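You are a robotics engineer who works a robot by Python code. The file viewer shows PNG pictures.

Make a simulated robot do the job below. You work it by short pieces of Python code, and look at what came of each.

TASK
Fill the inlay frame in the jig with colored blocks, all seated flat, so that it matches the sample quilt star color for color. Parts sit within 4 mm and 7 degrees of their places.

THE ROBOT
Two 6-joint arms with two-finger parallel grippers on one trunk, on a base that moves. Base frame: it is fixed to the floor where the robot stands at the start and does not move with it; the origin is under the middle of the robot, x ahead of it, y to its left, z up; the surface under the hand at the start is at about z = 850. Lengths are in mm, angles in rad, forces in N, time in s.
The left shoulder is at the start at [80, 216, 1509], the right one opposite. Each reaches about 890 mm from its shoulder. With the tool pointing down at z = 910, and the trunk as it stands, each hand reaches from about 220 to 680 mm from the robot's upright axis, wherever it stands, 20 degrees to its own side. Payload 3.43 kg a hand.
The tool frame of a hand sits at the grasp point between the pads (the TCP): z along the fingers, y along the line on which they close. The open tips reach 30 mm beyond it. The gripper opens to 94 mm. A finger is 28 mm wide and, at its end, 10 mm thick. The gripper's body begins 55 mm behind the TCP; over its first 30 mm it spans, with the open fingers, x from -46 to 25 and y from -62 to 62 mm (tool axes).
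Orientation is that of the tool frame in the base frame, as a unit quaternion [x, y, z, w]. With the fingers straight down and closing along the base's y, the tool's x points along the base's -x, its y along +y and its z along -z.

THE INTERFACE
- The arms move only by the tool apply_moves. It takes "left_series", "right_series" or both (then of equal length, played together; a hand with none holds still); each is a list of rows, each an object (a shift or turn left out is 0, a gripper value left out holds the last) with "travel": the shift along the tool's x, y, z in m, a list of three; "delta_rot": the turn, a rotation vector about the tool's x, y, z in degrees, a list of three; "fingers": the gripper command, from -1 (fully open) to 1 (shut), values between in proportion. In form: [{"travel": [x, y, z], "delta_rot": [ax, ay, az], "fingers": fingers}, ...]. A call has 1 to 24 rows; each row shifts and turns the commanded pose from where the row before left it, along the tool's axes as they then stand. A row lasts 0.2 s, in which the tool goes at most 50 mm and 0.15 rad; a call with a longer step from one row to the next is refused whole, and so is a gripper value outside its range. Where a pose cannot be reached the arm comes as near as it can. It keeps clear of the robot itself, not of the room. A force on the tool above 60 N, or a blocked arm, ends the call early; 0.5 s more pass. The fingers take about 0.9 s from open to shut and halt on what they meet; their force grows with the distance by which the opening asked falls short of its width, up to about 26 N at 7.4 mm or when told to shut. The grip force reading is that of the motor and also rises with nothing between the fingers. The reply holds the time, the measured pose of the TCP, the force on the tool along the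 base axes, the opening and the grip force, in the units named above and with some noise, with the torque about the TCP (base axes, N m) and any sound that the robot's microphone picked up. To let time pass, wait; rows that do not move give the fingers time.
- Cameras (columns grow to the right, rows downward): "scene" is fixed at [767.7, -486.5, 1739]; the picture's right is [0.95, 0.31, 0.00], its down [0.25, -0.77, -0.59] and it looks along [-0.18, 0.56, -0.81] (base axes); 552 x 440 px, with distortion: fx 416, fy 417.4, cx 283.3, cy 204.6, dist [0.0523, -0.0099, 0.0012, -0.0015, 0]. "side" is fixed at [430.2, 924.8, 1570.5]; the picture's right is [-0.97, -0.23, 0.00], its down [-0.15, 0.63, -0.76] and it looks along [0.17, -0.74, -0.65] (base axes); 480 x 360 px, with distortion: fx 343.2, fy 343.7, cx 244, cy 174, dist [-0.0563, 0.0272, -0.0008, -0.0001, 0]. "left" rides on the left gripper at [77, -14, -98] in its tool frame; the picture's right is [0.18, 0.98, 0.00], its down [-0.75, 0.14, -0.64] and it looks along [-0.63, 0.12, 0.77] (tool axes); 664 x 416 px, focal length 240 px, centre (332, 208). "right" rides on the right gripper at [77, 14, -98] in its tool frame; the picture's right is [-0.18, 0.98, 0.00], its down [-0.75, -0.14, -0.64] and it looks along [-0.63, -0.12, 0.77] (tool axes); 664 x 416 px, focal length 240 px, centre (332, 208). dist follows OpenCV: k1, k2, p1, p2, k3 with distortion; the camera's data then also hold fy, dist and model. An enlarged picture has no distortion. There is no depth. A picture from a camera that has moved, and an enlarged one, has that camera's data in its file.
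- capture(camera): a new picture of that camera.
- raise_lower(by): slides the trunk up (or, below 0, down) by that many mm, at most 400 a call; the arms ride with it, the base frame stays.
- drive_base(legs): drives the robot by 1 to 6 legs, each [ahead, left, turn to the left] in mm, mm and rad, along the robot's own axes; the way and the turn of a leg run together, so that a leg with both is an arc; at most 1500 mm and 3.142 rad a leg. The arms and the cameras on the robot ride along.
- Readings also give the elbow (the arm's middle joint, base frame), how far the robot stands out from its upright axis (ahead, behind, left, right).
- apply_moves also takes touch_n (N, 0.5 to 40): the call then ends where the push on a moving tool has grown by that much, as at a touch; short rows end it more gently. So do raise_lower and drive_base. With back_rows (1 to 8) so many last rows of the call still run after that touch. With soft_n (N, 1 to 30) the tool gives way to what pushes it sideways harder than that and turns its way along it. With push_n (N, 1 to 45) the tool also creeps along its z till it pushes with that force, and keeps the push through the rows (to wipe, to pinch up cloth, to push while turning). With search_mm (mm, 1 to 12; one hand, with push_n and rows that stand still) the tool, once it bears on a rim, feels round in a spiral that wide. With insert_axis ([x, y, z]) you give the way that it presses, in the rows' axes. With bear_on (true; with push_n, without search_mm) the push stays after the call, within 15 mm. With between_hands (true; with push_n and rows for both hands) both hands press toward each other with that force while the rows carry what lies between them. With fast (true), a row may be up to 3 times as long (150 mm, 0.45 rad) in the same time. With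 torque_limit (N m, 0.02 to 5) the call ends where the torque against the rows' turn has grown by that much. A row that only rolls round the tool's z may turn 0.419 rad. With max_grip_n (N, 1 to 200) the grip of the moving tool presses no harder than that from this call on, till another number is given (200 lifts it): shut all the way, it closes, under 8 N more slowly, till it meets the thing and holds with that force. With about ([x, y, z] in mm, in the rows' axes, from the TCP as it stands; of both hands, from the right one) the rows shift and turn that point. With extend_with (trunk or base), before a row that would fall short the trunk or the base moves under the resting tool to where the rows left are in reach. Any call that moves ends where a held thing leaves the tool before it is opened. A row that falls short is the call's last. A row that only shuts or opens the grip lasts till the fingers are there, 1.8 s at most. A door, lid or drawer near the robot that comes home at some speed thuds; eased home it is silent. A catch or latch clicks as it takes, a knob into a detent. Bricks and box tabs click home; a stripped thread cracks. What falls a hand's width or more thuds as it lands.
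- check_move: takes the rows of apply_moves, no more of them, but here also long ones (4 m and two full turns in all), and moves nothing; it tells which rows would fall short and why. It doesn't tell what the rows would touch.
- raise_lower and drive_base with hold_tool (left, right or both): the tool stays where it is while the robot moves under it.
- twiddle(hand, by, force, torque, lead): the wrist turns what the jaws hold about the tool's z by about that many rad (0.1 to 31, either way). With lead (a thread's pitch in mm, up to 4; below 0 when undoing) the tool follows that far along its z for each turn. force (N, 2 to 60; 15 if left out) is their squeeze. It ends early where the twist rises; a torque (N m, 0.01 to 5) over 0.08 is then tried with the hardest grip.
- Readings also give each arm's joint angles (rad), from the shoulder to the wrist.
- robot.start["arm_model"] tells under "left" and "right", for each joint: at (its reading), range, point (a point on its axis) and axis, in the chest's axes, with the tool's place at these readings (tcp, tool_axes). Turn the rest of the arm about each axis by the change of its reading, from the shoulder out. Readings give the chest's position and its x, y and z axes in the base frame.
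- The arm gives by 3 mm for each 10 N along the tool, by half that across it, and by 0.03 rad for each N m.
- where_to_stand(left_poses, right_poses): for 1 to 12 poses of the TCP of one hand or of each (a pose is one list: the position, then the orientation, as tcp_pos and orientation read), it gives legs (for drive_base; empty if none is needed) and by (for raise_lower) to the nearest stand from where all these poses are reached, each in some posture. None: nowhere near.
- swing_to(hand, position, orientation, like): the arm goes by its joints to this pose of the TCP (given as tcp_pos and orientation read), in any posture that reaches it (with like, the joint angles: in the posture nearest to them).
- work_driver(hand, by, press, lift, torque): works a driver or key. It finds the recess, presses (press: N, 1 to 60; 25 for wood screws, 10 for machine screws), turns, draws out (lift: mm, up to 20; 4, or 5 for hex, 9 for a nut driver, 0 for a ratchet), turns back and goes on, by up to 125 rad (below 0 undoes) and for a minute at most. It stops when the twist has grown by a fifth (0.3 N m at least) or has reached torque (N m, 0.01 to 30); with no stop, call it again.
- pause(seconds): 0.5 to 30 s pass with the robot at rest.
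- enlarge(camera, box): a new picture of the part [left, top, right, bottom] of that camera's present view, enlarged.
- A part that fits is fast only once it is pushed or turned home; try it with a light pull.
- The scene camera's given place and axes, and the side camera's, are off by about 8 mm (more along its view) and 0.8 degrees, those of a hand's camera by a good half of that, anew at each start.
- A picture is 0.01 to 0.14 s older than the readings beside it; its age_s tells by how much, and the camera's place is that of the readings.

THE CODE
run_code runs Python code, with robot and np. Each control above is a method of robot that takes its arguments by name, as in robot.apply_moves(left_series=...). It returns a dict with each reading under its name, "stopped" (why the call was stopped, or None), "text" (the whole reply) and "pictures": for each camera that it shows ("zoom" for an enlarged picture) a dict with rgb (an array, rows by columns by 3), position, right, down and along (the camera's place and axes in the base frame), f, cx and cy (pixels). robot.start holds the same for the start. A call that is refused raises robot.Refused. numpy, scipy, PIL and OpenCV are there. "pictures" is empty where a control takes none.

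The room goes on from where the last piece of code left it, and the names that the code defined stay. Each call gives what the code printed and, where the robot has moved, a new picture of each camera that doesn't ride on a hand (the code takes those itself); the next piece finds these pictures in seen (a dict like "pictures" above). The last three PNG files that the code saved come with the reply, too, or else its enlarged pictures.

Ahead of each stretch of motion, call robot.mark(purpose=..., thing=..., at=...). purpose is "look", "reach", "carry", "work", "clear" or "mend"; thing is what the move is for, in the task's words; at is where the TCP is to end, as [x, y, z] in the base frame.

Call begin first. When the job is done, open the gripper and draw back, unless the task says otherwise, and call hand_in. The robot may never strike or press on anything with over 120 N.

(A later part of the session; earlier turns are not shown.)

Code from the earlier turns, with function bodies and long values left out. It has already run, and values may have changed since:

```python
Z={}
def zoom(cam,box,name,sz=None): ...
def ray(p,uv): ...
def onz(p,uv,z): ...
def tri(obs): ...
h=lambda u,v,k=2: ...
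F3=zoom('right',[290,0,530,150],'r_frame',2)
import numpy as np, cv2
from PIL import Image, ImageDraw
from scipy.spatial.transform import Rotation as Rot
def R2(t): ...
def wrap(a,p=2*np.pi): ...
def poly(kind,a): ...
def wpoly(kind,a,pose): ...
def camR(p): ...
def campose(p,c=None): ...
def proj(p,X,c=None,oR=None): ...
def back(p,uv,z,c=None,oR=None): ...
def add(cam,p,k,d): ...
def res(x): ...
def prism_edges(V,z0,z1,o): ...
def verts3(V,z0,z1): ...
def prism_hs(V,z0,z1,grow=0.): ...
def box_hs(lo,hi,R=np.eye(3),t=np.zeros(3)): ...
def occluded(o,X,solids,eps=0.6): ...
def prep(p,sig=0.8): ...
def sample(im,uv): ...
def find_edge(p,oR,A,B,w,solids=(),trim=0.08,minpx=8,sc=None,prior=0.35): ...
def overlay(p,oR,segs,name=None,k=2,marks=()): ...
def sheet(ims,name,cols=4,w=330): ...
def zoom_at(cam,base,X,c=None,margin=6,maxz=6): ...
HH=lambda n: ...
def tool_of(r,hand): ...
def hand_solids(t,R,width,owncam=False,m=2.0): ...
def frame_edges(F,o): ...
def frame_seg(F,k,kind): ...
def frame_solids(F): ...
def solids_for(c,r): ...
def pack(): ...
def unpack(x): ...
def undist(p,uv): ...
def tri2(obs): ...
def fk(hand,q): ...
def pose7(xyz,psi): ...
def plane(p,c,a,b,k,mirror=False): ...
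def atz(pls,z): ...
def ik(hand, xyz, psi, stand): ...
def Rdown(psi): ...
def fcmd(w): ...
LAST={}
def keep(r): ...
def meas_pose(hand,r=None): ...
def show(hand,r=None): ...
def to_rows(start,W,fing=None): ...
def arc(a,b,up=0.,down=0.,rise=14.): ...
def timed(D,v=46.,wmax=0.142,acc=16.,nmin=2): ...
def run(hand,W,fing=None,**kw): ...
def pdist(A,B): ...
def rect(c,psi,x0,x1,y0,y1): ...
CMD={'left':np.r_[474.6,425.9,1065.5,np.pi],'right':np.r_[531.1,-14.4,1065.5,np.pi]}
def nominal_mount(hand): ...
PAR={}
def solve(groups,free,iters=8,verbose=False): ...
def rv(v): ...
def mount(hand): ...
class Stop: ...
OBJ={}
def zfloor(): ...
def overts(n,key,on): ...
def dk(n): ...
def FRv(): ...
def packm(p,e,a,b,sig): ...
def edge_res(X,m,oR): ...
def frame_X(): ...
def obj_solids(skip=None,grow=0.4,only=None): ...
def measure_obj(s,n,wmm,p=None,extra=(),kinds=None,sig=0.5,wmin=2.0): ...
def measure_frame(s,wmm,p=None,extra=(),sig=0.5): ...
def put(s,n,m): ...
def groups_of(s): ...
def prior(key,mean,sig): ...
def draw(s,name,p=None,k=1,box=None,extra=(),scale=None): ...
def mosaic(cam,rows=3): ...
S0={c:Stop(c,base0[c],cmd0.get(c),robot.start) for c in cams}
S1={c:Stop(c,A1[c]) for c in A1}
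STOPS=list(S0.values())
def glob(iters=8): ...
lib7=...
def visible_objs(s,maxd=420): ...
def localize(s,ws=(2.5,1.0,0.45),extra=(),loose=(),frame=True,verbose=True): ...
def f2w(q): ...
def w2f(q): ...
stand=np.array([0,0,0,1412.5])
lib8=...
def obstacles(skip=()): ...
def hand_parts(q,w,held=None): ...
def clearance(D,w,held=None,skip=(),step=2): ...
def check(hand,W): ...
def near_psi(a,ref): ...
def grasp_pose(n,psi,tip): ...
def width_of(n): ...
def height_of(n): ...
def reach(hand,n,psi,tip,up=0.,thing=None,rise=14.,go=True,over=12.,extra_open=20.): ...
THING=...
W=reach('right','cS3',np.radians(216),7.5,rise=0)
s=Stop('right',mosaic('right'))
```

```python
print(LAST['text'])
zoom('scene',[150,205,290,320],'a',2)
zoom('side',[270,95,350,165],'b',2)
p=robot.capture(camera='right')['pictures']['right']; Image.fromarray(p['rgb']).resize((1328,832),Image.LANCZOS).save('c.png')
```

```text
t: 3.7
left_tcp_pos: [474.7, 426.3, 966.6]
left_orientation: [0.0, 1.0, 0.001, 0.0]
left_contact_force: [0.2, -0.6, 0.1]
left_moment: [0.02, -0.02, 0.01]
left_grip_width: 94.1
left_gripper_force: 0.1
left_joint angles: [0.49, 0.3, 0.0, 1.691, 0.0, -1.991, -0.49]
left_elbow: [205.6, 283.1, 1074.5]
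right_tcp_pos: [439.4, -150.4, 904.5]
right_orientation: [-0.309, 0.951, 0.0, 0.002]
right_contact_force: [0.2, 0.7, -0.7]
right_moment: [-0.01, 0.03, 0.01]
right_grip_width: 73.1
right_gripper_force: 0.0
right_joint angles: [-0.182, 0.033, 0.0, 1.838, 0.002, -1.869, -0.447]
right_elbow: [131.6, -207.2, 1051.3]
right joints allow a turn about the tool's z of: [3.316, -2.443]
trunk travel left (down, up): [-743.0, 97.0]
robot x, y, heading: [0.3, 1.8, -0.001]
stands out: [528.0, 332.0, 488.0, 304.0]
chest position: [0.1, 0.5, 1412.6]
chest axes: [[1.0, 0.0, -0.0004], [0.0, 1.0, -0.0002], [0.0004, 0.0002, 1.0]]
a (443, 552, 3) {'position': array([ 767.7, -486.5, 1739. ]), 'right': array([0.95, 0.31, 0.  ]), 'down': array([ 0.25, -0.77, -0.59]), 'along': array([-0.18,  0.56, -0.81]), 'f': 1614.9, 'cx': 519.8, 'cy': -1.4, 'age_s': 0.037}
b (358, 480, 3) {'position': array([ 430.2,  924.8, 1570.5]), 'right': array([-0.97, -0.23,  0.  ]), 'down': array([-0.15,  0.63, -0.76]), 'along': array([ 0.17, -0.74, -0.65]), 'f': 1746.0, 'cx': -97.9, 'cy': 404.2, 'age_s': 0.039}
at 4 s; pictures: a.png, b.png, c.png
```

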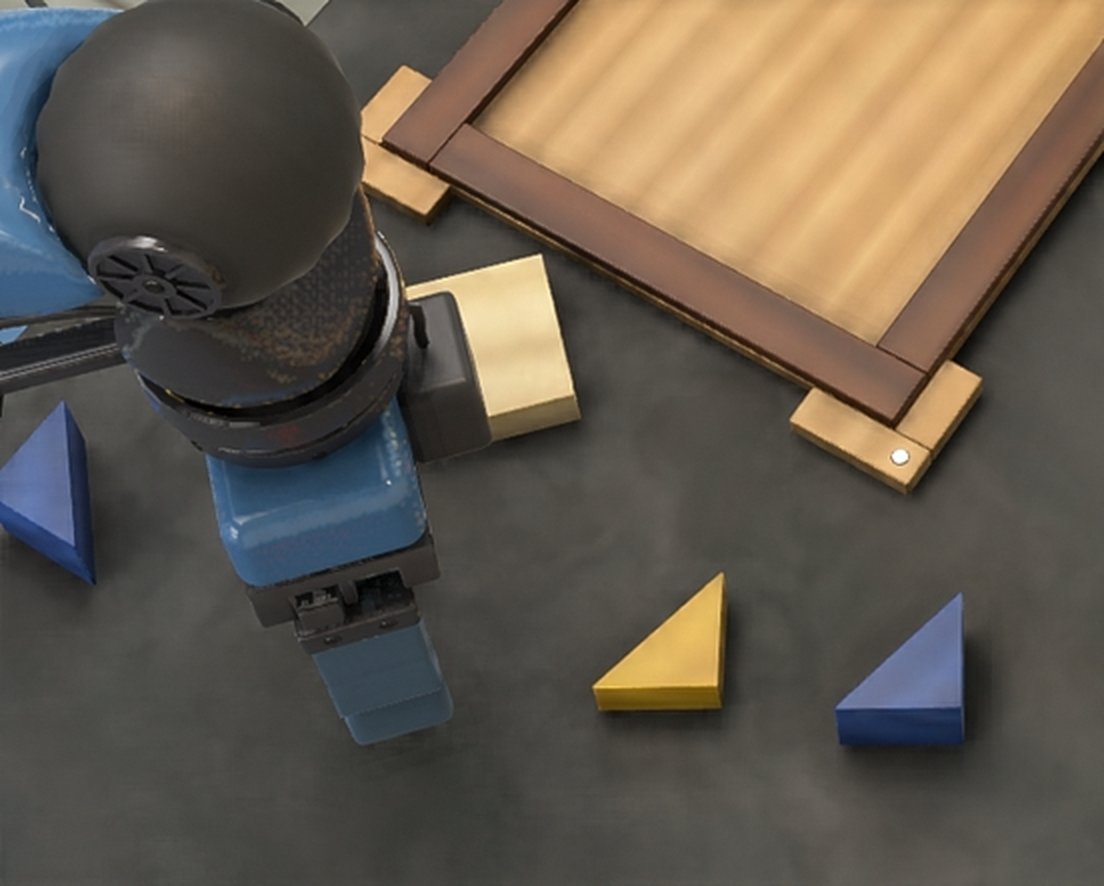

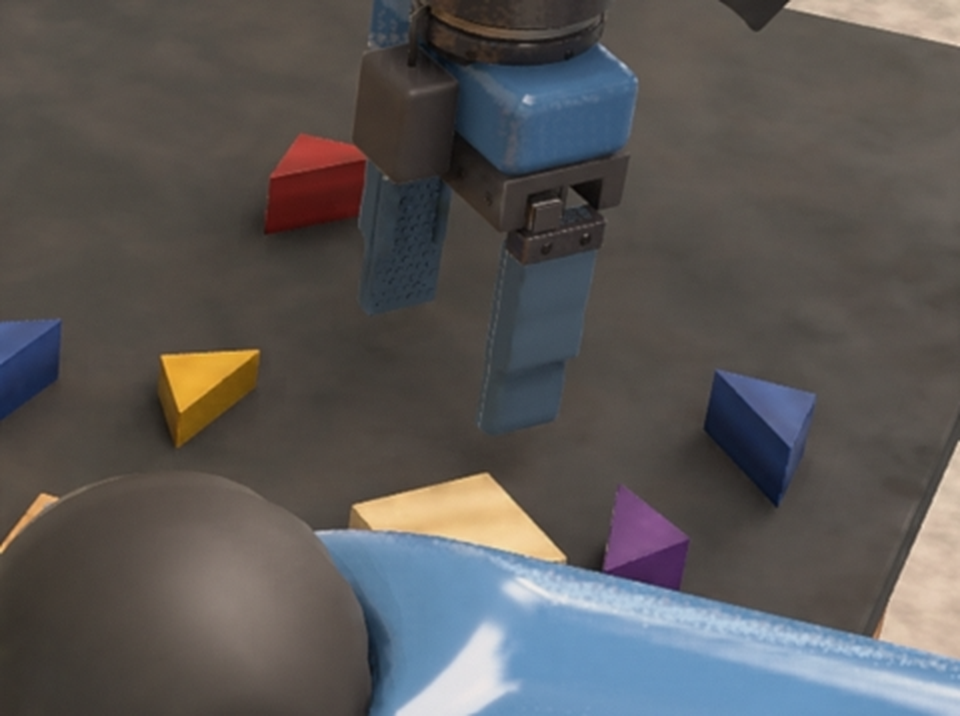

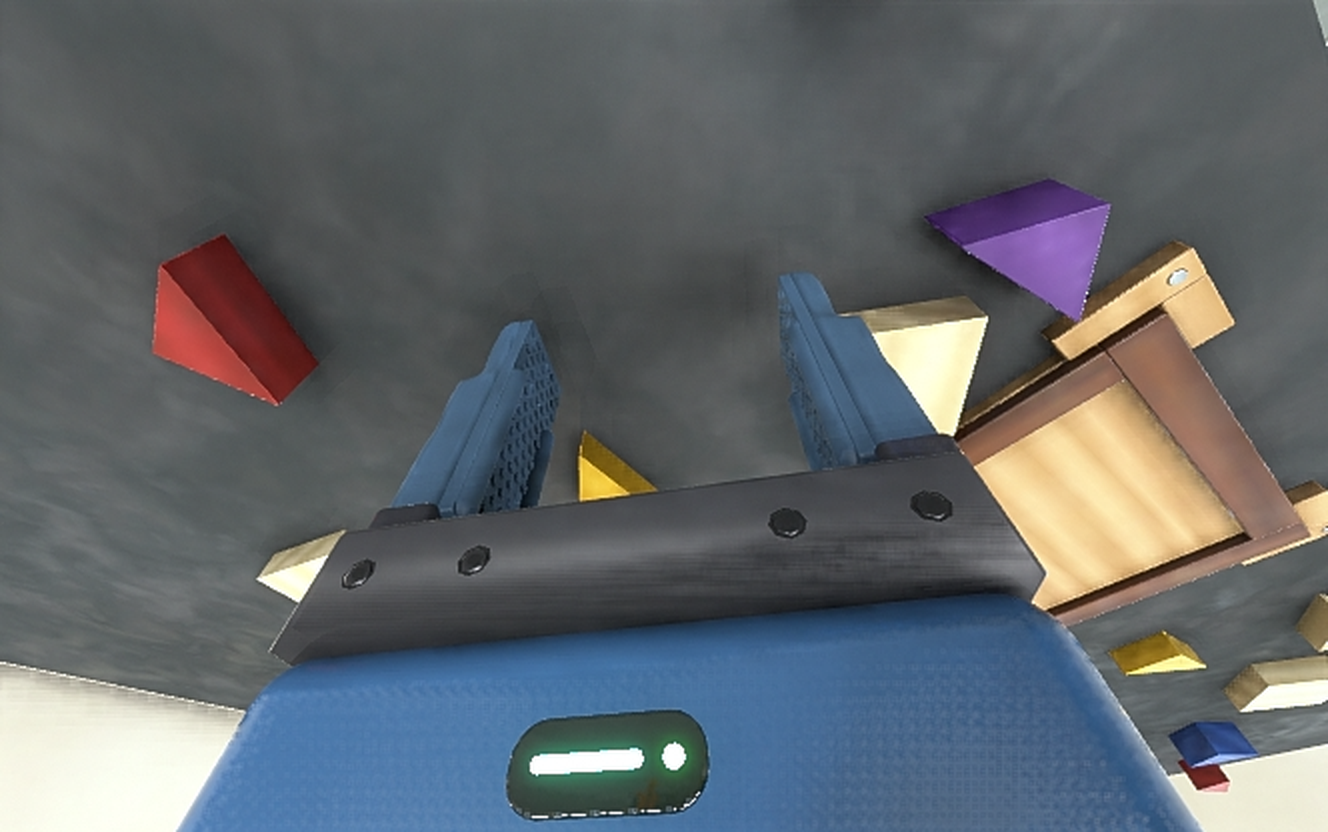

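```python
X=back(Z['a'],np.array([(541,255),(575,393)])/2,PAR['zt'][0]+15.7,PAR['Cscene']); print(X,np.linalg.norm(X[0]-X[1]))
e=(X[0]-X[1])[:2]; e/=np.linalg.norm(e); c=(X[0]+X[1])[:2]/2+26.6*np.array([-e[1],e[0]]); print(c,np.degrees(np.arctan2(e[1],e[0])))
s.meas.pop(('cS3','cS3','table'),None)
PAR['cS3b']=np.r_[c,np.arctan2(e[1],e[0])-np.pi/2]; OBJ['cS3']=('cS3b','table')
localize(s,loose=['cS3'])
print(PAR['cS3b'],np.degrees(PAR['cS3b'][2]))
draw(s,'a.png',scale=0.6)
W=reach('right','cS3',np.radians(216),7.5,rise=4,go=False)
print(clearance([grasp_pose('cS3',np.radians(216),7.5)],66,skip=['cS3']),clearance([grasp_pose('cS3',np.radians(126),7.5)],66,skip=['cS3']))
```

```text
[[435.23 -22.7  863.67]
 [465.54 -65.49 863.67]] 52.43650553540104
[428.68 -59.47] 125.31232542705119
n 50 med 0.63 out 2
right S5 true-cmd [-0.04  0.12 -0.7 ] [ 0.11 -0.2  -0.1 ] sd [0.05 0.05 0.03] | read-true [ 0.92 -0.43 -0.83] [-0.57  0.66 -0.03] [0.05 0.03 0.04]
[428.48 -59.31   0.61] 35.07557414763459
rows 5 clear (11.3, 'tip', 'pT2', 180) (11.3, 'tip', 'pT2', 180) at grasp (-3.8, 'tip', 'lip3', 0) | every row is in reach
(-3.6, 'tip', 'lip3', 0) (-3.8, 'tip', 'lip3', 0)
at 4 s; pictures: scene, side, a.png
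```

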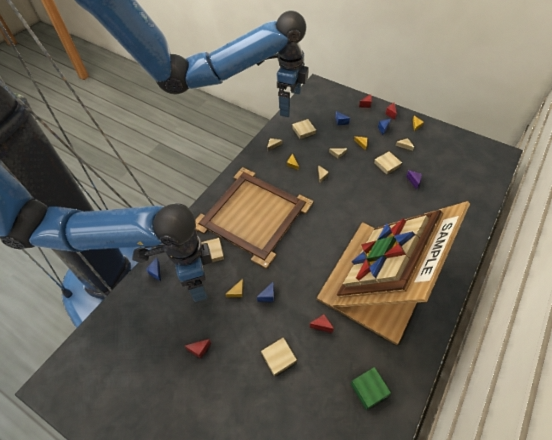

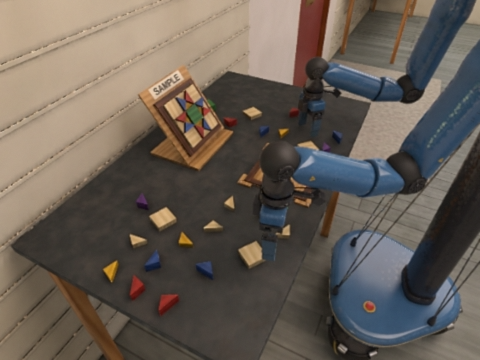

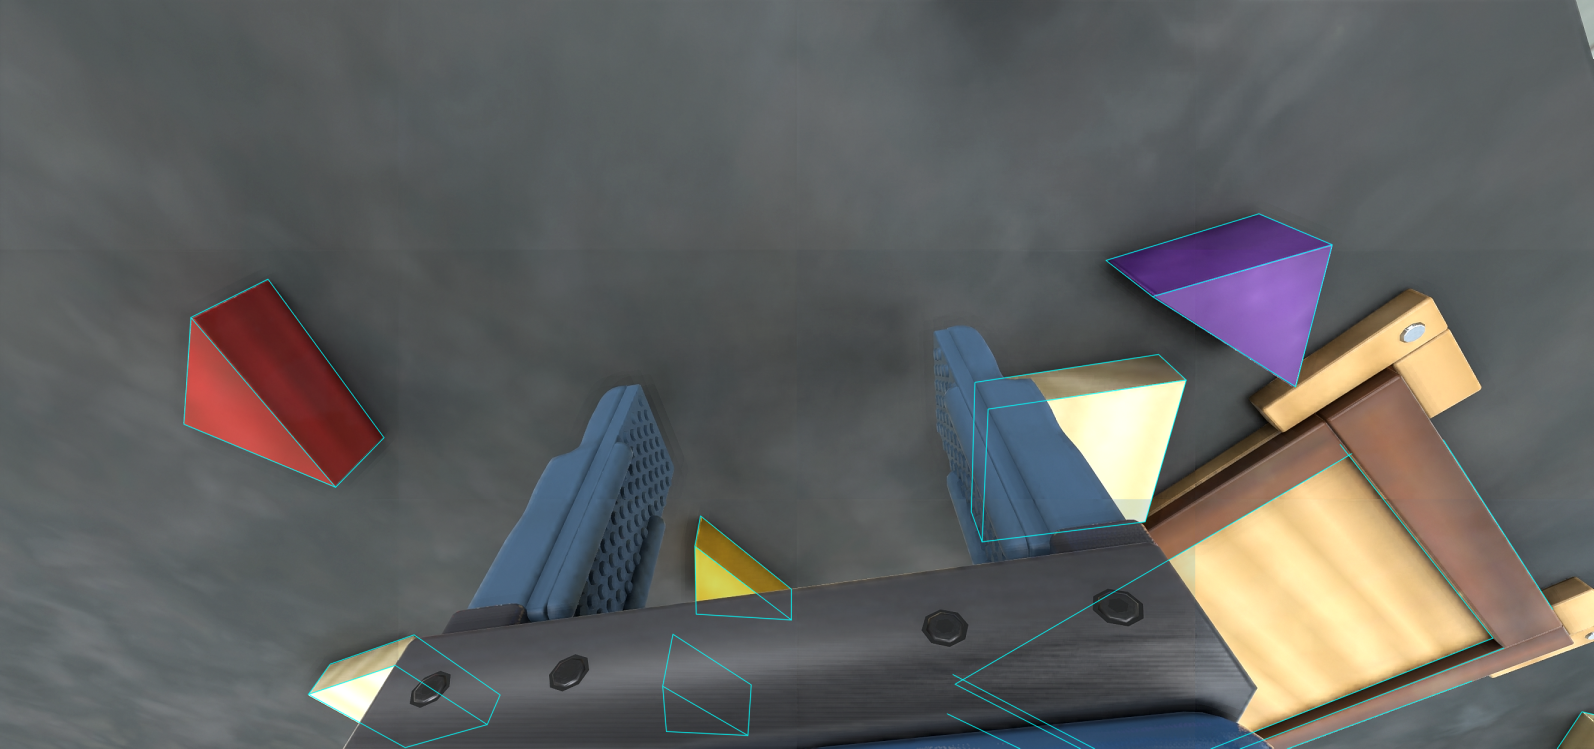

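```python
print([w2f(np.r_[x[:2],0])[:2] for x in back(F3,np.array([(67,533),(72,730),(254,737),(257,683)])/2,PAR['zt'][0]+8,PAR['Cright'])])
def obstacles(skip=()):
    O=[(n,)+overts(n,*OBJ[n])[::2] for n in OBJ if OBJ[n] is not None and n not in skip]
    F=FRv()
    for k in range(4):
        a=F[2]+k*np.pi/2
        O.append(('lip%d'%k,rect(F[:2],a,F[3],F[4]+.3,-F[4],F[4]),F[6]))
        O.append(('jig',rect(F[:2],a,F[4],114.5,68,114.5),F[6]-2)); O.append(('jig',rect(F[:2],a,F[4],114.5,-114.5,-68),F[6]-2))
    c=np.array([708.,-95.5]);th=np.radians(-13.2)
    O.append(('stand',rect(c,th,-2,195,-3,243),860.))
    for x in range(15,200,15): O.append(('stand',rect(c,th,x,200,-3,243),min(1087,880+(x+15-20)*1.42)))
    return O
W=reach('right','cS3',np.radians(216),7.5,rise=4,extra_open=14)
s=Stop('right',mosaic('right')); localize(s,loose=['cS3']); STOPS.append(s)
draw(s,'a.png',scale=0.6)
print(PAR['cS3b'],np.degrees(PAR['cS3b'][2]))
```

```text
[array([  71.78, -114.53]), array([ 116.09, -114.93]), array([116.  , -71.26]), array([102.92, -71.25])]
rows 5 clear (11.3, 'tip', 'pT2', 180) (12.4, 'tip', 'cS3', 199) at grasp (7.7, 'tip', 'lip3', 0) | every row is in reach
right t=5.6 at [427.5 -59.6 904. ] psi -144.98 meas-cmd [-0.98 -0.29 -1.97] -0.05 tilt [ 0.03 -0.11] w 66.8 gf 0.0 F [0.2, 0.2, -0.4] chest 1412.6 stop None
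n 60 med 0.88 out 2
right S6 true-cmd [-0.09 -0.81 -1.21] [-0.02  0.01 -0.05] sd [0.03 0.04 0.05] | read-true [-0.88  0.53 -0.76] [-0.41  1.04  0.03] [-0.11 -0.07  0.02]
[428.57 -59.53   0.61] 35.015875529049666
at 6 s; pictures: scene, side, a.png
```

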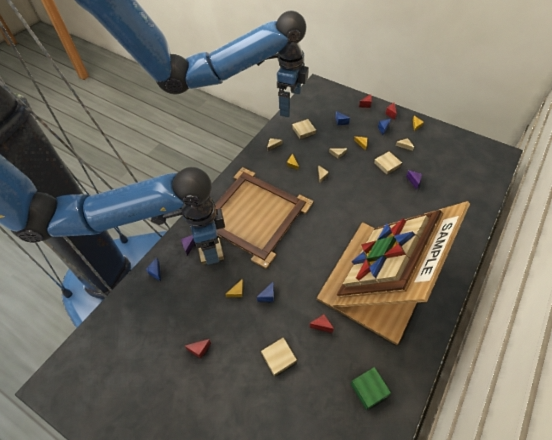

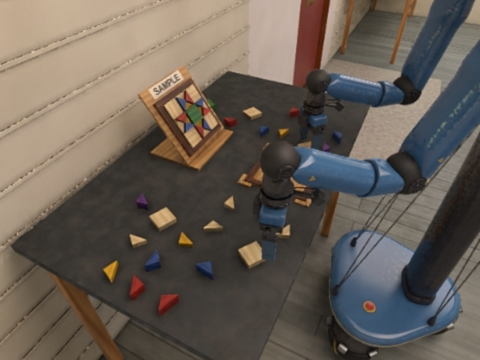

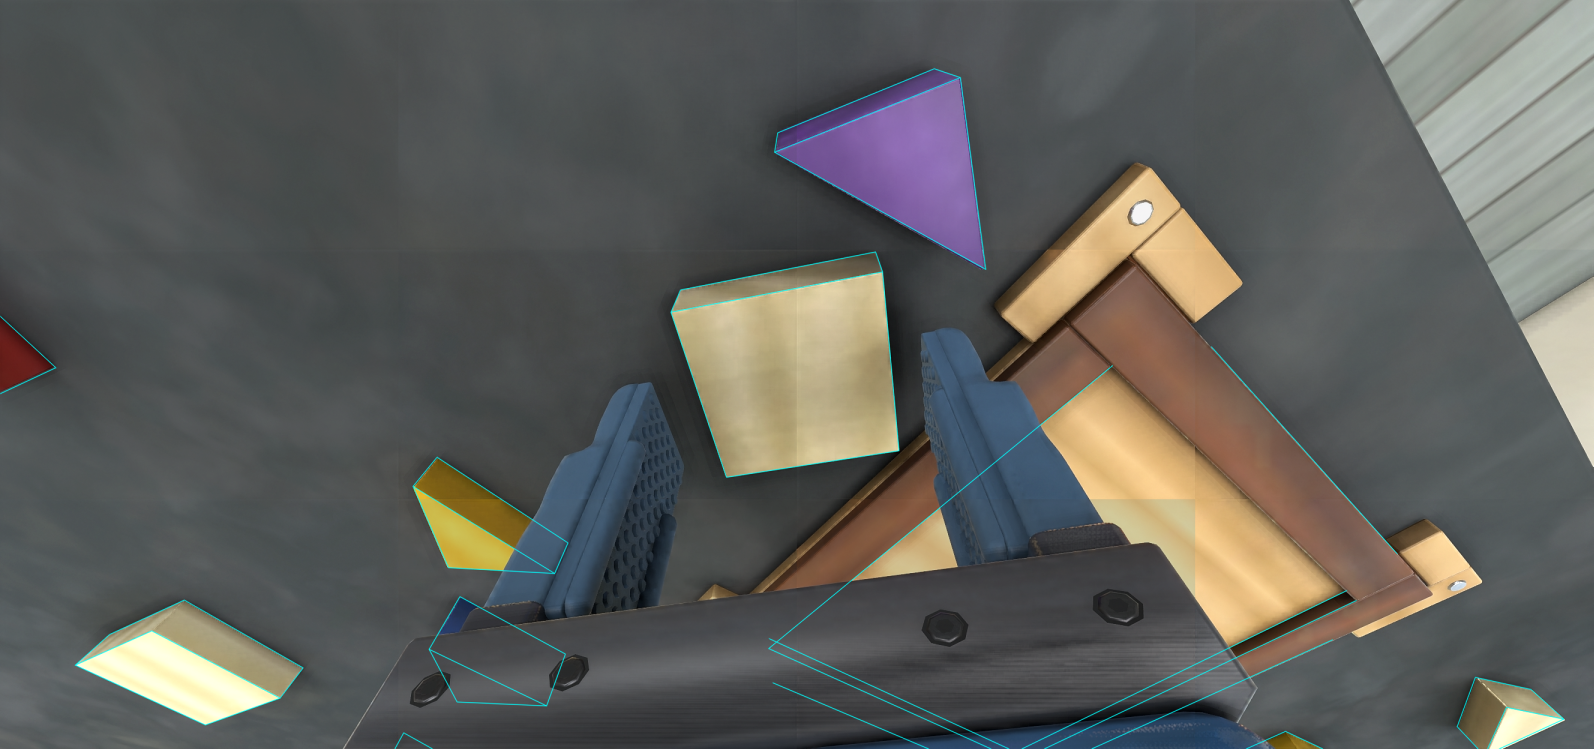

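```python
lib9=r'''
FLIP=np.diag([1.,-1,-1])
HELD={'left':None,'right':None}
def held_T(hand):
    """piece frame in the tool frame"""
    q=PAR['H'+hand]; return FLIP@q[:3], FLIP@rv([q[3],q[4],0])@rv([0,0,q[5]])
def held_local(n):
    a,hg=PAR['D'+dk(n)]; V=poly(n[1],a); return V,hg,verts3(V,0,hg)
def held_world(hand,tR):
    t,R=tR; o,Rp=held_T(hand); return t+R@o,R@Rp
def held_solid(hand,tR,grow=1.0):
    V,hg,X=held_local(HELD[hand]); o,Rp=held_world(hand,tR); A,b=prism_hs(V,0,hg,grow); A=A@Rp.T; return A,b+A@o
def held_segs(s):
    hand=s.cam; V,hg,X=held_local(HELD[hand]); o,Rp=held_world(hand,s.tool()); Xw=X@Rp.T+o
    return [(Xw[i],Xw[j]) for i,j,kd in prism_edges(V,0,hg,Rp.T@(s.oR()[0]-o))]
def fit_held(s,ws=(1.6,0.7,0.4),sig=(1.5,1.,1.,.02,.02,.02),extra=(),verbose=True):
    hand=s.cam; n=HELD[hand]; key='H'+hand; pr=prior(key,PAR[key].copy(),sig); V,hg,X=held_local(n); p=s.p
    for w in ws:
        o,Rp=held_world(hand,s.tool()); Xw=X@Rp.T+o; oR=s.oR(); so=s.solids()+list(extra); m=[]
        for i,j,kd in prism_edges(V,0,hg,Rp.T@(oR[0]-o)):
            e=find_edge(p,oR,Xw[i],Xw[j],max(2,w*p['f']/135),so,minpx=14,trim=0.05)
            if e and e[1]>0.8: m+=packm(p,e,i,j,0.5)
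        m=np.array(m)
        def fn():
            o,Rp=held_T(hand); return edge_res(X@Rp.T+o,m,mount(hand))
        sd=solve([([key],fn,True),pr],[key],6,verbose and w==ws[-1])
    q=PAR[key]; s.held=(n,m,q.copy())
    if verbose: print('in hand',n,q[:3],np.degrees(q[3:]),'sd',sd[key][:3],np.degrees(sd[key][3:]),'tips over base',round(-30-q[2],2))
def held_tuple(hand):
    q=PAR['H'+hand]; return (HELD[hand],q[0],q[1],q[5],q[2])
def offset(s): d=PAR[s.id]; return np.r_[d[:3],d[5]]
def grasp(hand,n,tip,s,force=12):
    g=grasp_pose(n,CMD[hand][3],tip); b=g-offset(s); a=CMD[hand].copy()
    u=np.linspace(0,1,60)[:,None]; D=a+(b-a)*np.clip(u*2.2,0,1); D[:,2:3]=a[2]+(b[2]-a[2])*u
    W=timed(D,v=14,acc=7); W=np.vstack([W,W[-1:]]); fing=[None]*(len(W)-1)+[1.0]
    run(hand,W,fing,max_grip_n=force); show(hand)
    q=PAR[OBJ[n][0]]; z=PAR['zt'][0] if OBJ[n][1]=='table' else zfloor()
    PAR['H'+hand]=np.r_[R2(-g[3])@(q[:2]-g[:2]),z-g[2],0,0,wrap(q[2]-g[3])]; HELD[hand]=n; OBJ[n]=None
def look_held(hand,name='a.png',loc=True,**kw):
    s=Stop(hand,mosaic(hand)); fit_held(s,**kw)
    if loc: localize(s,extra=[held_solid(hand,s.tool())])
    if name: draw(s,name,extra=held_segs(s),box=[500,0,2156,1100],scale=0.85)
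    return s
'''
open('lib9.py','w').write(lib9); exec(lib9)
grasp('right','cS3',7.5,s)
s=look_held('right')
```

```text
right t=8.0 at [429.2 -57.8 885.8] psi -144.98 meas-cmd [ 0.53  0.92 -0.89] -0.05 tilt [-0.07 -0.14] w 53.0 gf 10.5 F [0.0, -0.3, 1.2] chest 1412.6 stop None
n 14 med 0.62 out 0
in hand cS3 [  1.02   0.17 -37.7 ] [   0.1     0.43 -180.02] sd [0.07 0.1  0.12] [0.3  0.15 0.16] tips over base 7.7
n 42 med 0.99 out 1
right S7 true-cmd [ 0.93 -0.1  -0.94] [-0.03  0.06 -0.01] sd [0.02 0.03 0.05] | read-true [-0.4   1.01  0.06] [-1.16  1.13 -1.28] [-0.12 -0.03 -0.08]
at 8 s; pictures: scene, side, a.png
```

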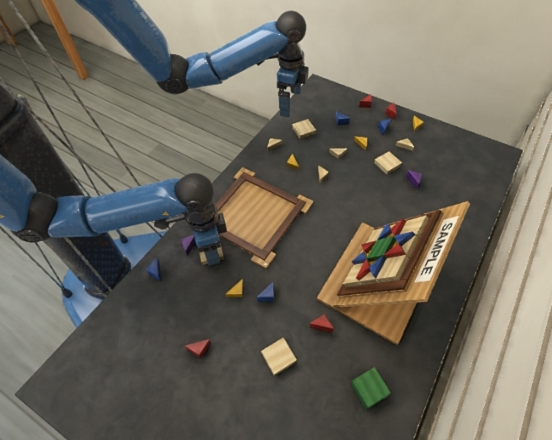

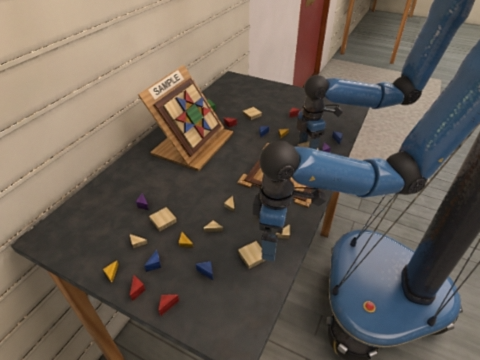

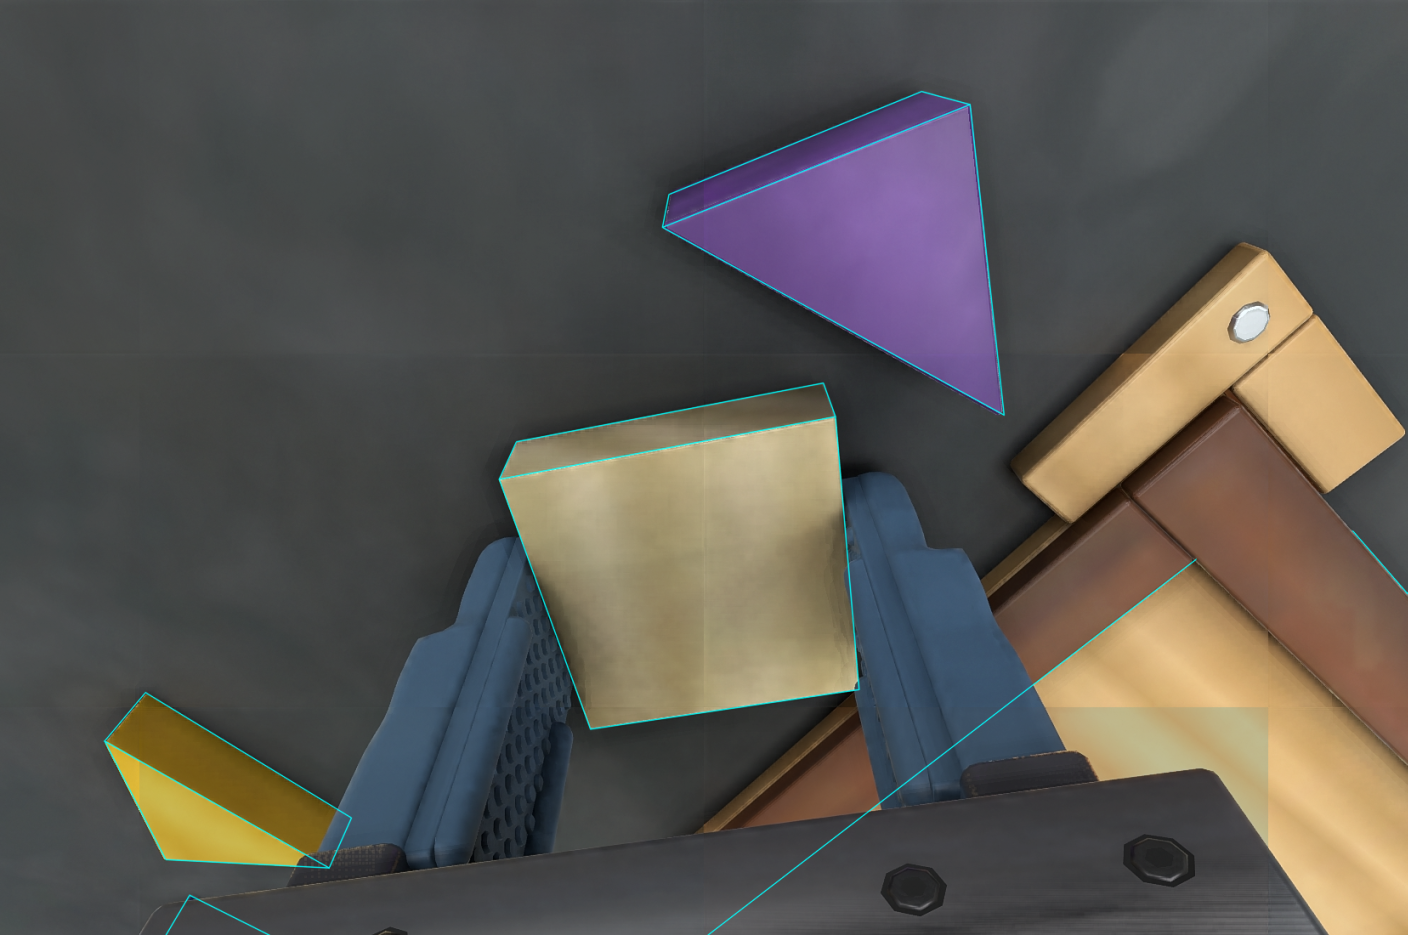

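```python
lib10=r'''
def place_pose(hand,tf,zb,psi):
    """tool pose that puts the held piece at frame pose tf with its base zb over the floor"""
    q=PAR['H'+hand]; w=f2w(tf); n=HELD[hand]
    ps=psi+wrap(w[2]-q[5]-psi,np.pi/2 if n[1]=='S' else 2*np.pi)
    return np.r_[w[:2]-R2(ps)@q[:2],zfloor()+zb-q[2],ps]
def held_in_frame(s):
    o,Rp=held_world(s.cam,s.tool()); return w2f(np.r_[o[:2],np.arctan2(Rp[1,0],Rp[0,0])]),o[2]-zfloor(),Rp
def report(s,tf):
    f,zb,Rp=held_in_frame(s); n=HELD[s.cam]; V,hg,X=held_local(n)
    e=np.r_[f[:2]-tf[:2],np.degrees(wrap(f[2]-tf[2],np.pi/2 if n[1]=='S' else 2*np.pi))]
    print('held at',f[:2],'err',e,'base over floor',round(zb,2),'corners',(X[len(V):]@Rp.T)[:,2]+zb)
    print('gaps',gaps(n,f)); logq(s); return e
def gaps(n,f,lim=4.0):
    V=wpoly(n[1],53.2 if n[1]=='S' else 52.07,f); out={}
    for k,nm in enumerate(('far','left','near','right')):
        g=81.4-(V@np.array([np.cos(k*np.pi/2),np.sin(k*np.pi/2)])).max()
        if g<lim: out[nm]=round(float(g),2)
    for m in OBJ:
        if m!=n and OBJ[m] is not None and OBJ[m][1]=='floor':
            g=pdist(V,wpoly(m[1],53.2 if m[1]=='S' else 52.07,w2f(PAR[OBJ[m][0]])))
            if g<lim: out[m]=round(float(g),2)
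    return out
LOG=[]
def stand_now(r=None):
    r=r or LAST; return np.r_[r['robot x, y, heading'],CHEST[0]]
CHEST=[1412.6]
def logq(s):
    st=stand_now(s.read); q,_=ik(s.cam,s.cmd[:3],s.cmd[3],st); sg=1 if s.cam=='left' else -1
    az=st[2]+sg*q[0]; d=PAR[s.id]; rt=R2(-az)@d[:2]
    qq=np.array(s.read[s.cam+'_joint angles']); q=q*[1,1,1,1,1,1,sg]
    LOG.append((s.cam,s.id,q,qq,rt,d.copy()))
    print('  radial,tang,z',np.r_[rt,d[2]],'q',qq[[0,1,3,4,5,6]]*1000,'dq mrad',((qq-q)*1000)[[0,1,3,4,5,6]].round(1))
def carry(hand,tf,zb,psi,up,down,rise=10.,go=True,dxy=(0,0)):
    tf=np.array(tf,float); b=place_pose(hand,tf+np.r_[dxy,0],zb,psi); n=HELD[hand]
    D=arc(CMD[hand],b,up=up,down=down,rise=rise); W=timed(D); c=check(hand,W)
    w=LAST[hand+'_grip_width']
    print('rows',len(W),'psi',np.degrees([CMD[hand][3],b[3]]),'clear arc',clearance(D[20:220],w,held_tuple(hand)),'end',clearance(D[220:],w,held_tuple(hand)),'ztop',D[:,2].max().round(),'|',c['text'][:300])
    if go:
        robot.mark(purpose='carry',thing=THING[n[:2]],at=[float(v) for v in place_pose(hand,tf,0,psi)[:3]]); run(hand,W); show(hand)
    return W
'''
open('lib10.py','w').write(lib10); exec(lib10)
for st in STOPS+[s]:
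    if st.cam=='right' and st is not S0['right']: logq(st)
TF=np.array([-54.5,-54.5,0.])
W=carry('right',TF,9,np.radians(167),up=16,down=10,rise=12,dxy=(1,1))
s=look_held('right'); report(s,TF)
```

```text
radial,tang,z [ 0.86  0.22 -0.47] q [ -421.   426.  1499.     0. -1925.   421.] dq mrad [-3.9  1.4 -2.5  0.   1.2  4.9]
  radial,tang,z [-0.02  0.13 -0.7 ] q [ -182.    33.  1838.     2. -1869.  -447.] dq mrad [-5.1 -3.9  2.2  2.   3.7  6.3]
  radial,tang,z [-0.42 -0.7  -1.21] q [ -424.    82.  1778.    -2. -1861.  -188.] dq mrad [-5.9 -0.9 -3.1 -2.   3.   7. ]
  radial,tang,z [ 0.81 -0.47 -0.94] q [ -426.    80.  1723.    -2. -1803.  -187.] dq mrad [-6.6  3.7 -5.1 -2.   1.4  6.7]
rows 10 psi [215.07 166.82] clear arc (9.1, 'held', 'lip3', 10) end (4.0, 'held', 'lip3', 19) ztop 919.0 | every row is in reach
right t=10.5 at [423.2  39.9 901. ] psi 167.03 meas-cmd [0.17 0.31 0.05] 0.21 tilt [0.24 0.09] w 53.0 gf 9.4 F [0.3, 0.9, -0.9] chest 1412.6 stop None
n 14 med 0.52 out 0
in hand cS3 [  1.01   0.18 -37.64] [   0.04    0.48 -180.02] sd [0.07 0.1  0.12] [0.3  0.15 0.15] tips over base 7.64
n 38 med 0.67 out 1
right S8 true-cmd [ 0.42  0.37 -0.14] [ 0.1  -0.15  0.17] sd [0.03 0.06 0.03] | read-true [-0.25 -0.07  0.19] [-0.08 -0.01  0.87] [-0.08 -0.08  0.  ]
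held at [-53.08 -52.96] err [1.42 1.54 0.17] base over floor 8.91 corners [9.24 8.68 8.59 9.15]
gaps {'near': 1.64, 'right': 1.76}
  radial,tang,z [ 0.56  0.05 -0.14] q [ -642.   204.  1609.    -2. -1812.   867.] dq mrad [-5.1 -0.3 -0.9 -2.   2.2  1. ]
at 10 s; pictures: scene, side, a.png
```

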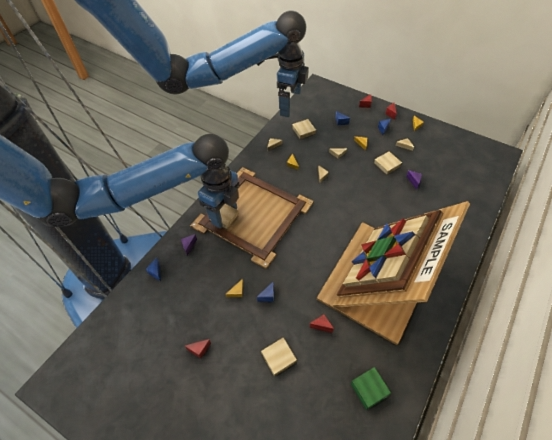

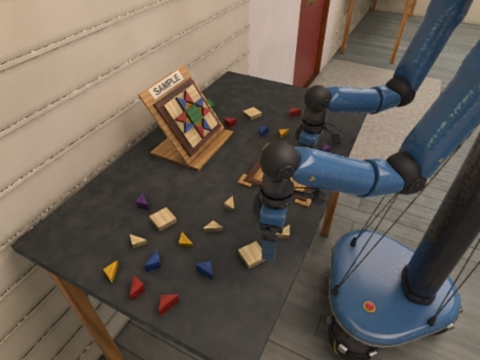

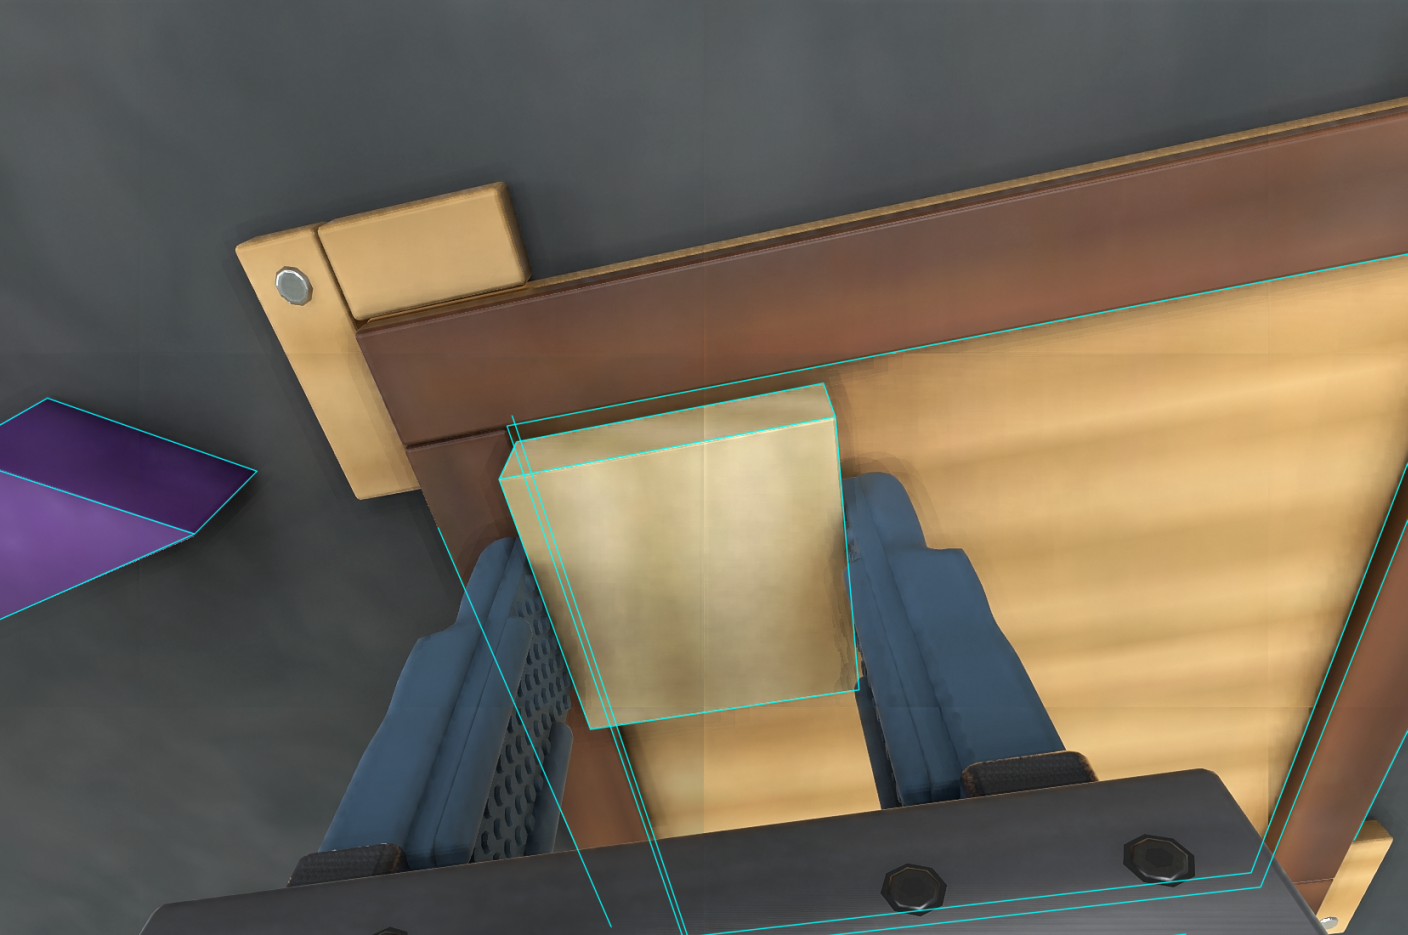

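```python
def step(hand,s,tf,zb,frac=0.6,v=5.,acc=4.,nmin=2,gain=1.0,**kw):
    """lower/shift the held piece from where stop s saw it to frame pose tf, base zb over the floor"""
    f,z,Rp=held_in_frame(s); n=HELD[hand]; a=CMD[hand].copy()
    dth=wrap(tf[2]-f[2],np.pi/2 if n[1]=='S' else 2*np.pi)*gain; q=PAR['H'+hand]
    dxy=R2(PAR['FP'][2])@(np.array(tf[:2])-f[:2])*gain-(R2(a[3]+dth)-R2(a[3]))@q[:2]
    b=a+np.r_[dxy,zb-z,dth]
    u=np.linspace(0,1,60)[:,None]; D=a+(b-a)*np.clip(u/frac,0,1); D[:,2:3]=a[2]+(b[2]-a[2])*u
    W=timed(D,v=v,acc=acc,nmin=nmin); print('step',(b-a)[:3],np.degrees(dth).round(2),len(W))
    r=run(hand,W,**kw); show(hand); return r
step('right',s,TF+[0.4,0.4,0],1.8,frac=1.0)
s=look_held('right'); report(s,TF)
```

```text
step [-1.25 -0.88 -7.11] -0.17 3
right t=11.3 at [422.6  38.5 894.1] psi 166.45 meas-cmd [ 0.82 -0.21  0.26] -0.20 tilt [ 0.11 -0.01] w 53.0 gf 10.0 F [0.2, 0.6, 0.1] chest 1412.6 stop None
n 14 med 0.68 out 0
in hand cS3 [  0.88   0.3  -37.74] [   0.43    0.63 -180.13] sd [0.07 0.1  0.12] [0.32 0.16 0.16] tips over base 7.74
n 34 med 0.58 out 2
right S9 true-cmd [ 0.43  0.2  -0.36] [ 0.11 -0.08 -0.15] sd [0.02 0.07 0.02] | read-true [ 0.39 -0.41  0.62] [-0.66 -0.9  -1.24] [-0.15 -0.01 -0.03]
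held at [-53.98 -54.4 ] err [ 0.52  0.1  -0.42] base over floor 1.48 corners [1.66 1.02 1.3  1.94]
gaps {'near': 0.63, 'right': 0.21}
  radial,tang,z [ 0.46 -0.1  -0.36] q [ -641.   199.  1595.    -2. -1791.   876.] dq mrad [-4.   1.3 -1.4 -2.   3.1  7. ]
at 11 s; pictures: scene, side, a.png
```

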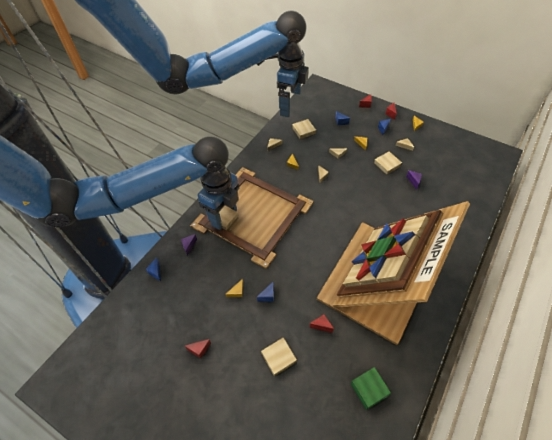

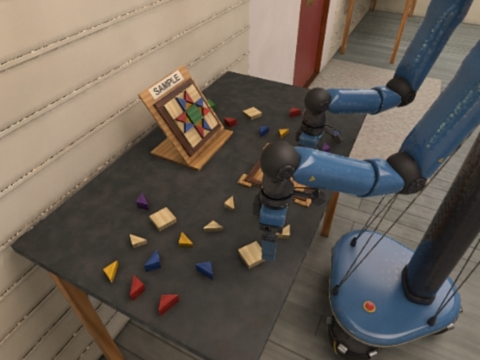

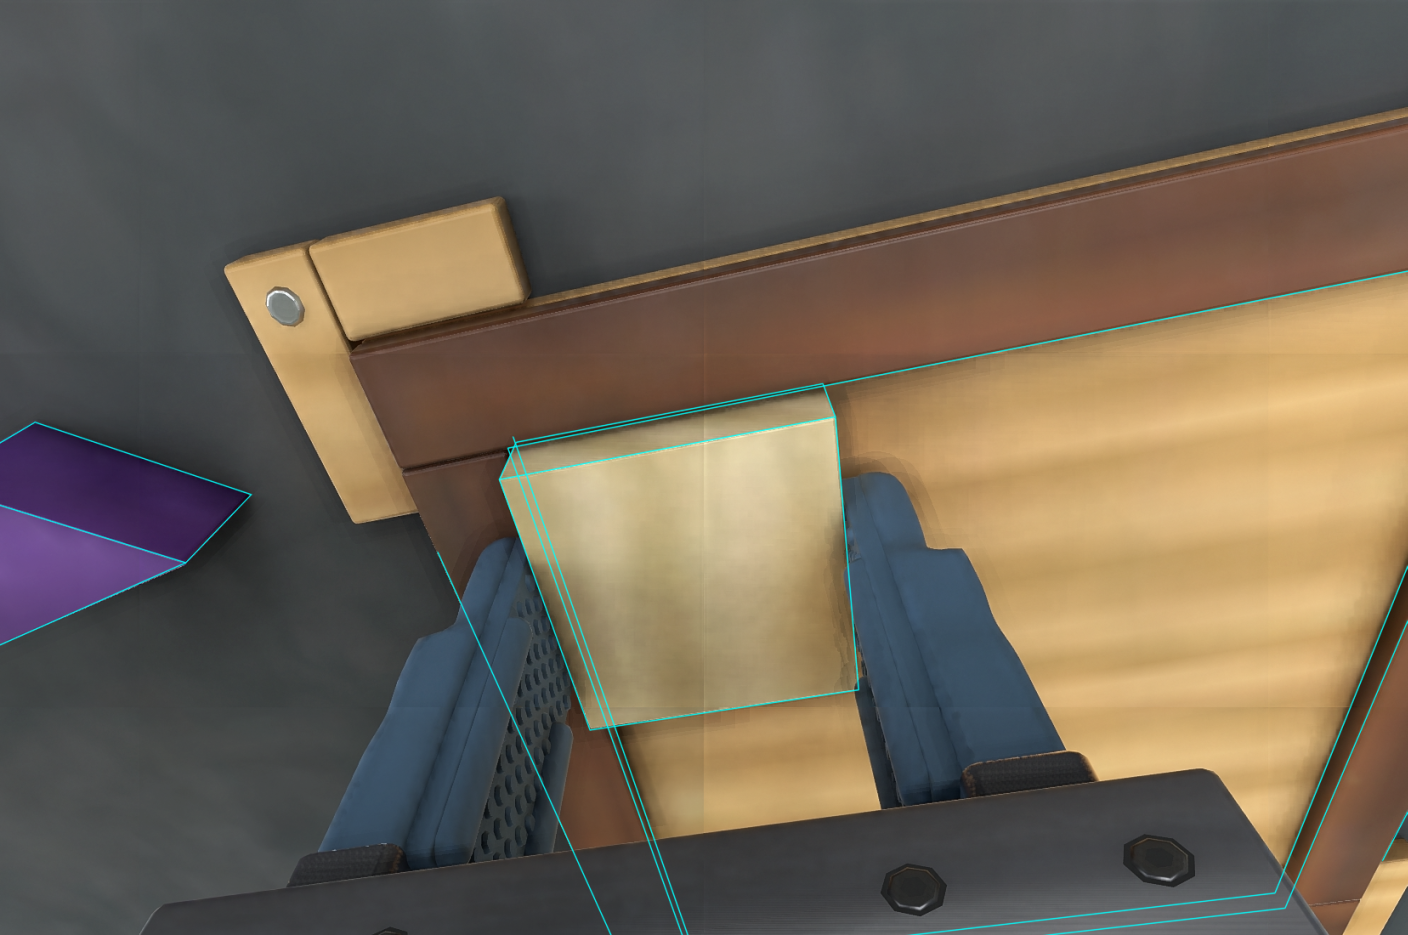

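```python
def plan_step(hand,s,tf,zb,frac=0.6,v=5.,acc=4.,nmin=2,yawgain=0.5):
    f,z,Rp=held_in_frame(s); n=HELD[hand]; a=CMD[hand].copy(); q=PAR['H'+hand]
    dth=wrap(tf[2]-f[2],np.pi/2 if n[1]=='S' else 2*np.pi); dth=np.sign(dth)*max(abs(dth)*yawgain,abs(dth)-np.radians(0.2))
    dxy=R2(PAR['FP'][2])@(np.array(tf[:2])-f[:2])-(R2(a[3]+dth)-R2(a[3]))@q[:2]
    b=a+np.r_[dxy,zb-z,dth]
    u=np.linspace(0,1,60)[:,None]; D=a+(b-a)*np.clip(u/frac,0,1); D[:,2:3]=a[2]+(b[2]-a[2])*u
    W=timed(D,v=v,acc=acc,nmin=nmin); print('step',(b-a)[:3],np.degrees(dth).round(2),len(W)); return W
def step(hand,s,tf,zb,frac=0.6,v=5.,acc=4.,nmin=2,**kw):
    r=run(hand,plan_step(hand,s,tf,zb,frac,v,acc,nmin),**kw); show(hand); return r
PLACED=[]
def release(hand,tf,extra=7.):
    n=HELD[hand]; robot.mark(purpose='clear',thing=THING[n[:2]],at=[float(v) for v in CMD[hand][:3]])
    run(hand,[CMD[hand].copy()],[fcmd(width_of(n)+extra)]); show(hand)
    k=n+'_p%d'%len(PLACED); PLACED.append(n); PAR[k]=f2w(tf); OBJ[n]=(k,'floor'); HELD[hand]=None
def look_placed(hand,loose,name='a.png'):
    s=Stop(hand,mosaic(hand)); localize(s,ws=(2.0,0.8,0.4),loose=loose); STOPS.append(s)
    for n in loose:
        f=w2f(PAR[OBJ[n][0]]); print(n,'at',f[:2],round(np.degrees(wrap(f[2],np.pi/2)),2),gaps(n,f))
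    if name: draw(s,name,box=[500,0,2156,1100],scale=0.85)
    return s
def look_held(hand,name='a.png',loc=True,tight=False,**kw):
    s=Stop(hand,mosaic(hand)); ex=frame_solids(FRv())+obj_solids(only='floor')
    if loc: localize(s,ws=(2.5,1.0),extra=[held_solid(hand,s.tool(),1.5)],verbose=False)
    fit_held(s,extra=ex,**kw)
    if loc: localize(s,ws=(0.7,0.4),extra=[held_solid(hand,s.tool())])
    if name: draw(s,name,extra=held_segs(s),box=[500,0,2156,1100],scale=0.85)
    return s
PAR['Hright'][:]=np.r_[1.0,0.18,-37.66,np.radians([0.05,0.3,-180.02])]
report(s,TF)
step('right',s,TF,-0.2,frac=0.7)
release('right',TF)
s=look_placed('right',['cS3']); logq(s)
```

```text
held at [-54.09 -54.28] err [ 0.41  0.22 -0.32] base over floor 1.56 corners [1.76 1.43 1.37 1.69]
gaps {'near': 0.56, 'right': 0.38}
  radial,tang,z [ 0.46 -0.1  -0.36] q [ -641.   199.  1595.    -2. -1791.   876.] dq mrad [-4.   1.3 -1.4 -2.   3.1  7. ]
step [-0.45 -0.12 -1.76] 0.16 2
right t=11.8 at [422.4  39.2 892.4] psi 166.45 meas-cmd [1.07 0.61 0.33] -0.36 tilt [-0.01 -0.11] w 53.0 gf 10.1 F [-1.1, 0.0, 2.8] chest 1412.7 stop None
right t=12.6 at [422.1  39.7 892.4] psi 167.03 meas-cmd [0.77 1.11 0.33] 0.22 tilt [ 0.09 -0.24] w 59.6 gf 0.1 F [0.6, 0.5, 4.1] chest 1412.7 stop None
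n 42 med 0.5 out 1
right S10 true-cmd [0.66 1.48 0.57] [-0.13  0.04  0.25] sd [0.03 0.07 0.02] | read-true [ 0.11 -0.37 -0.24] [-0.26  0.2  -0.67] [-0.1  -0.15  0.04]
cS3 at [-54.44 -53.81] 0.37 {'near': 0.19, 'right': 0.82}
  radial,tang,z [1.4  0.8  0.57] q [ -644.   201.  1588.    -3. -1791.   869.] dq mrad [-6.6  5.  -5.1 -3.  -1.9  2.3]
at 13 s; pictures: scene, side, a.png
```

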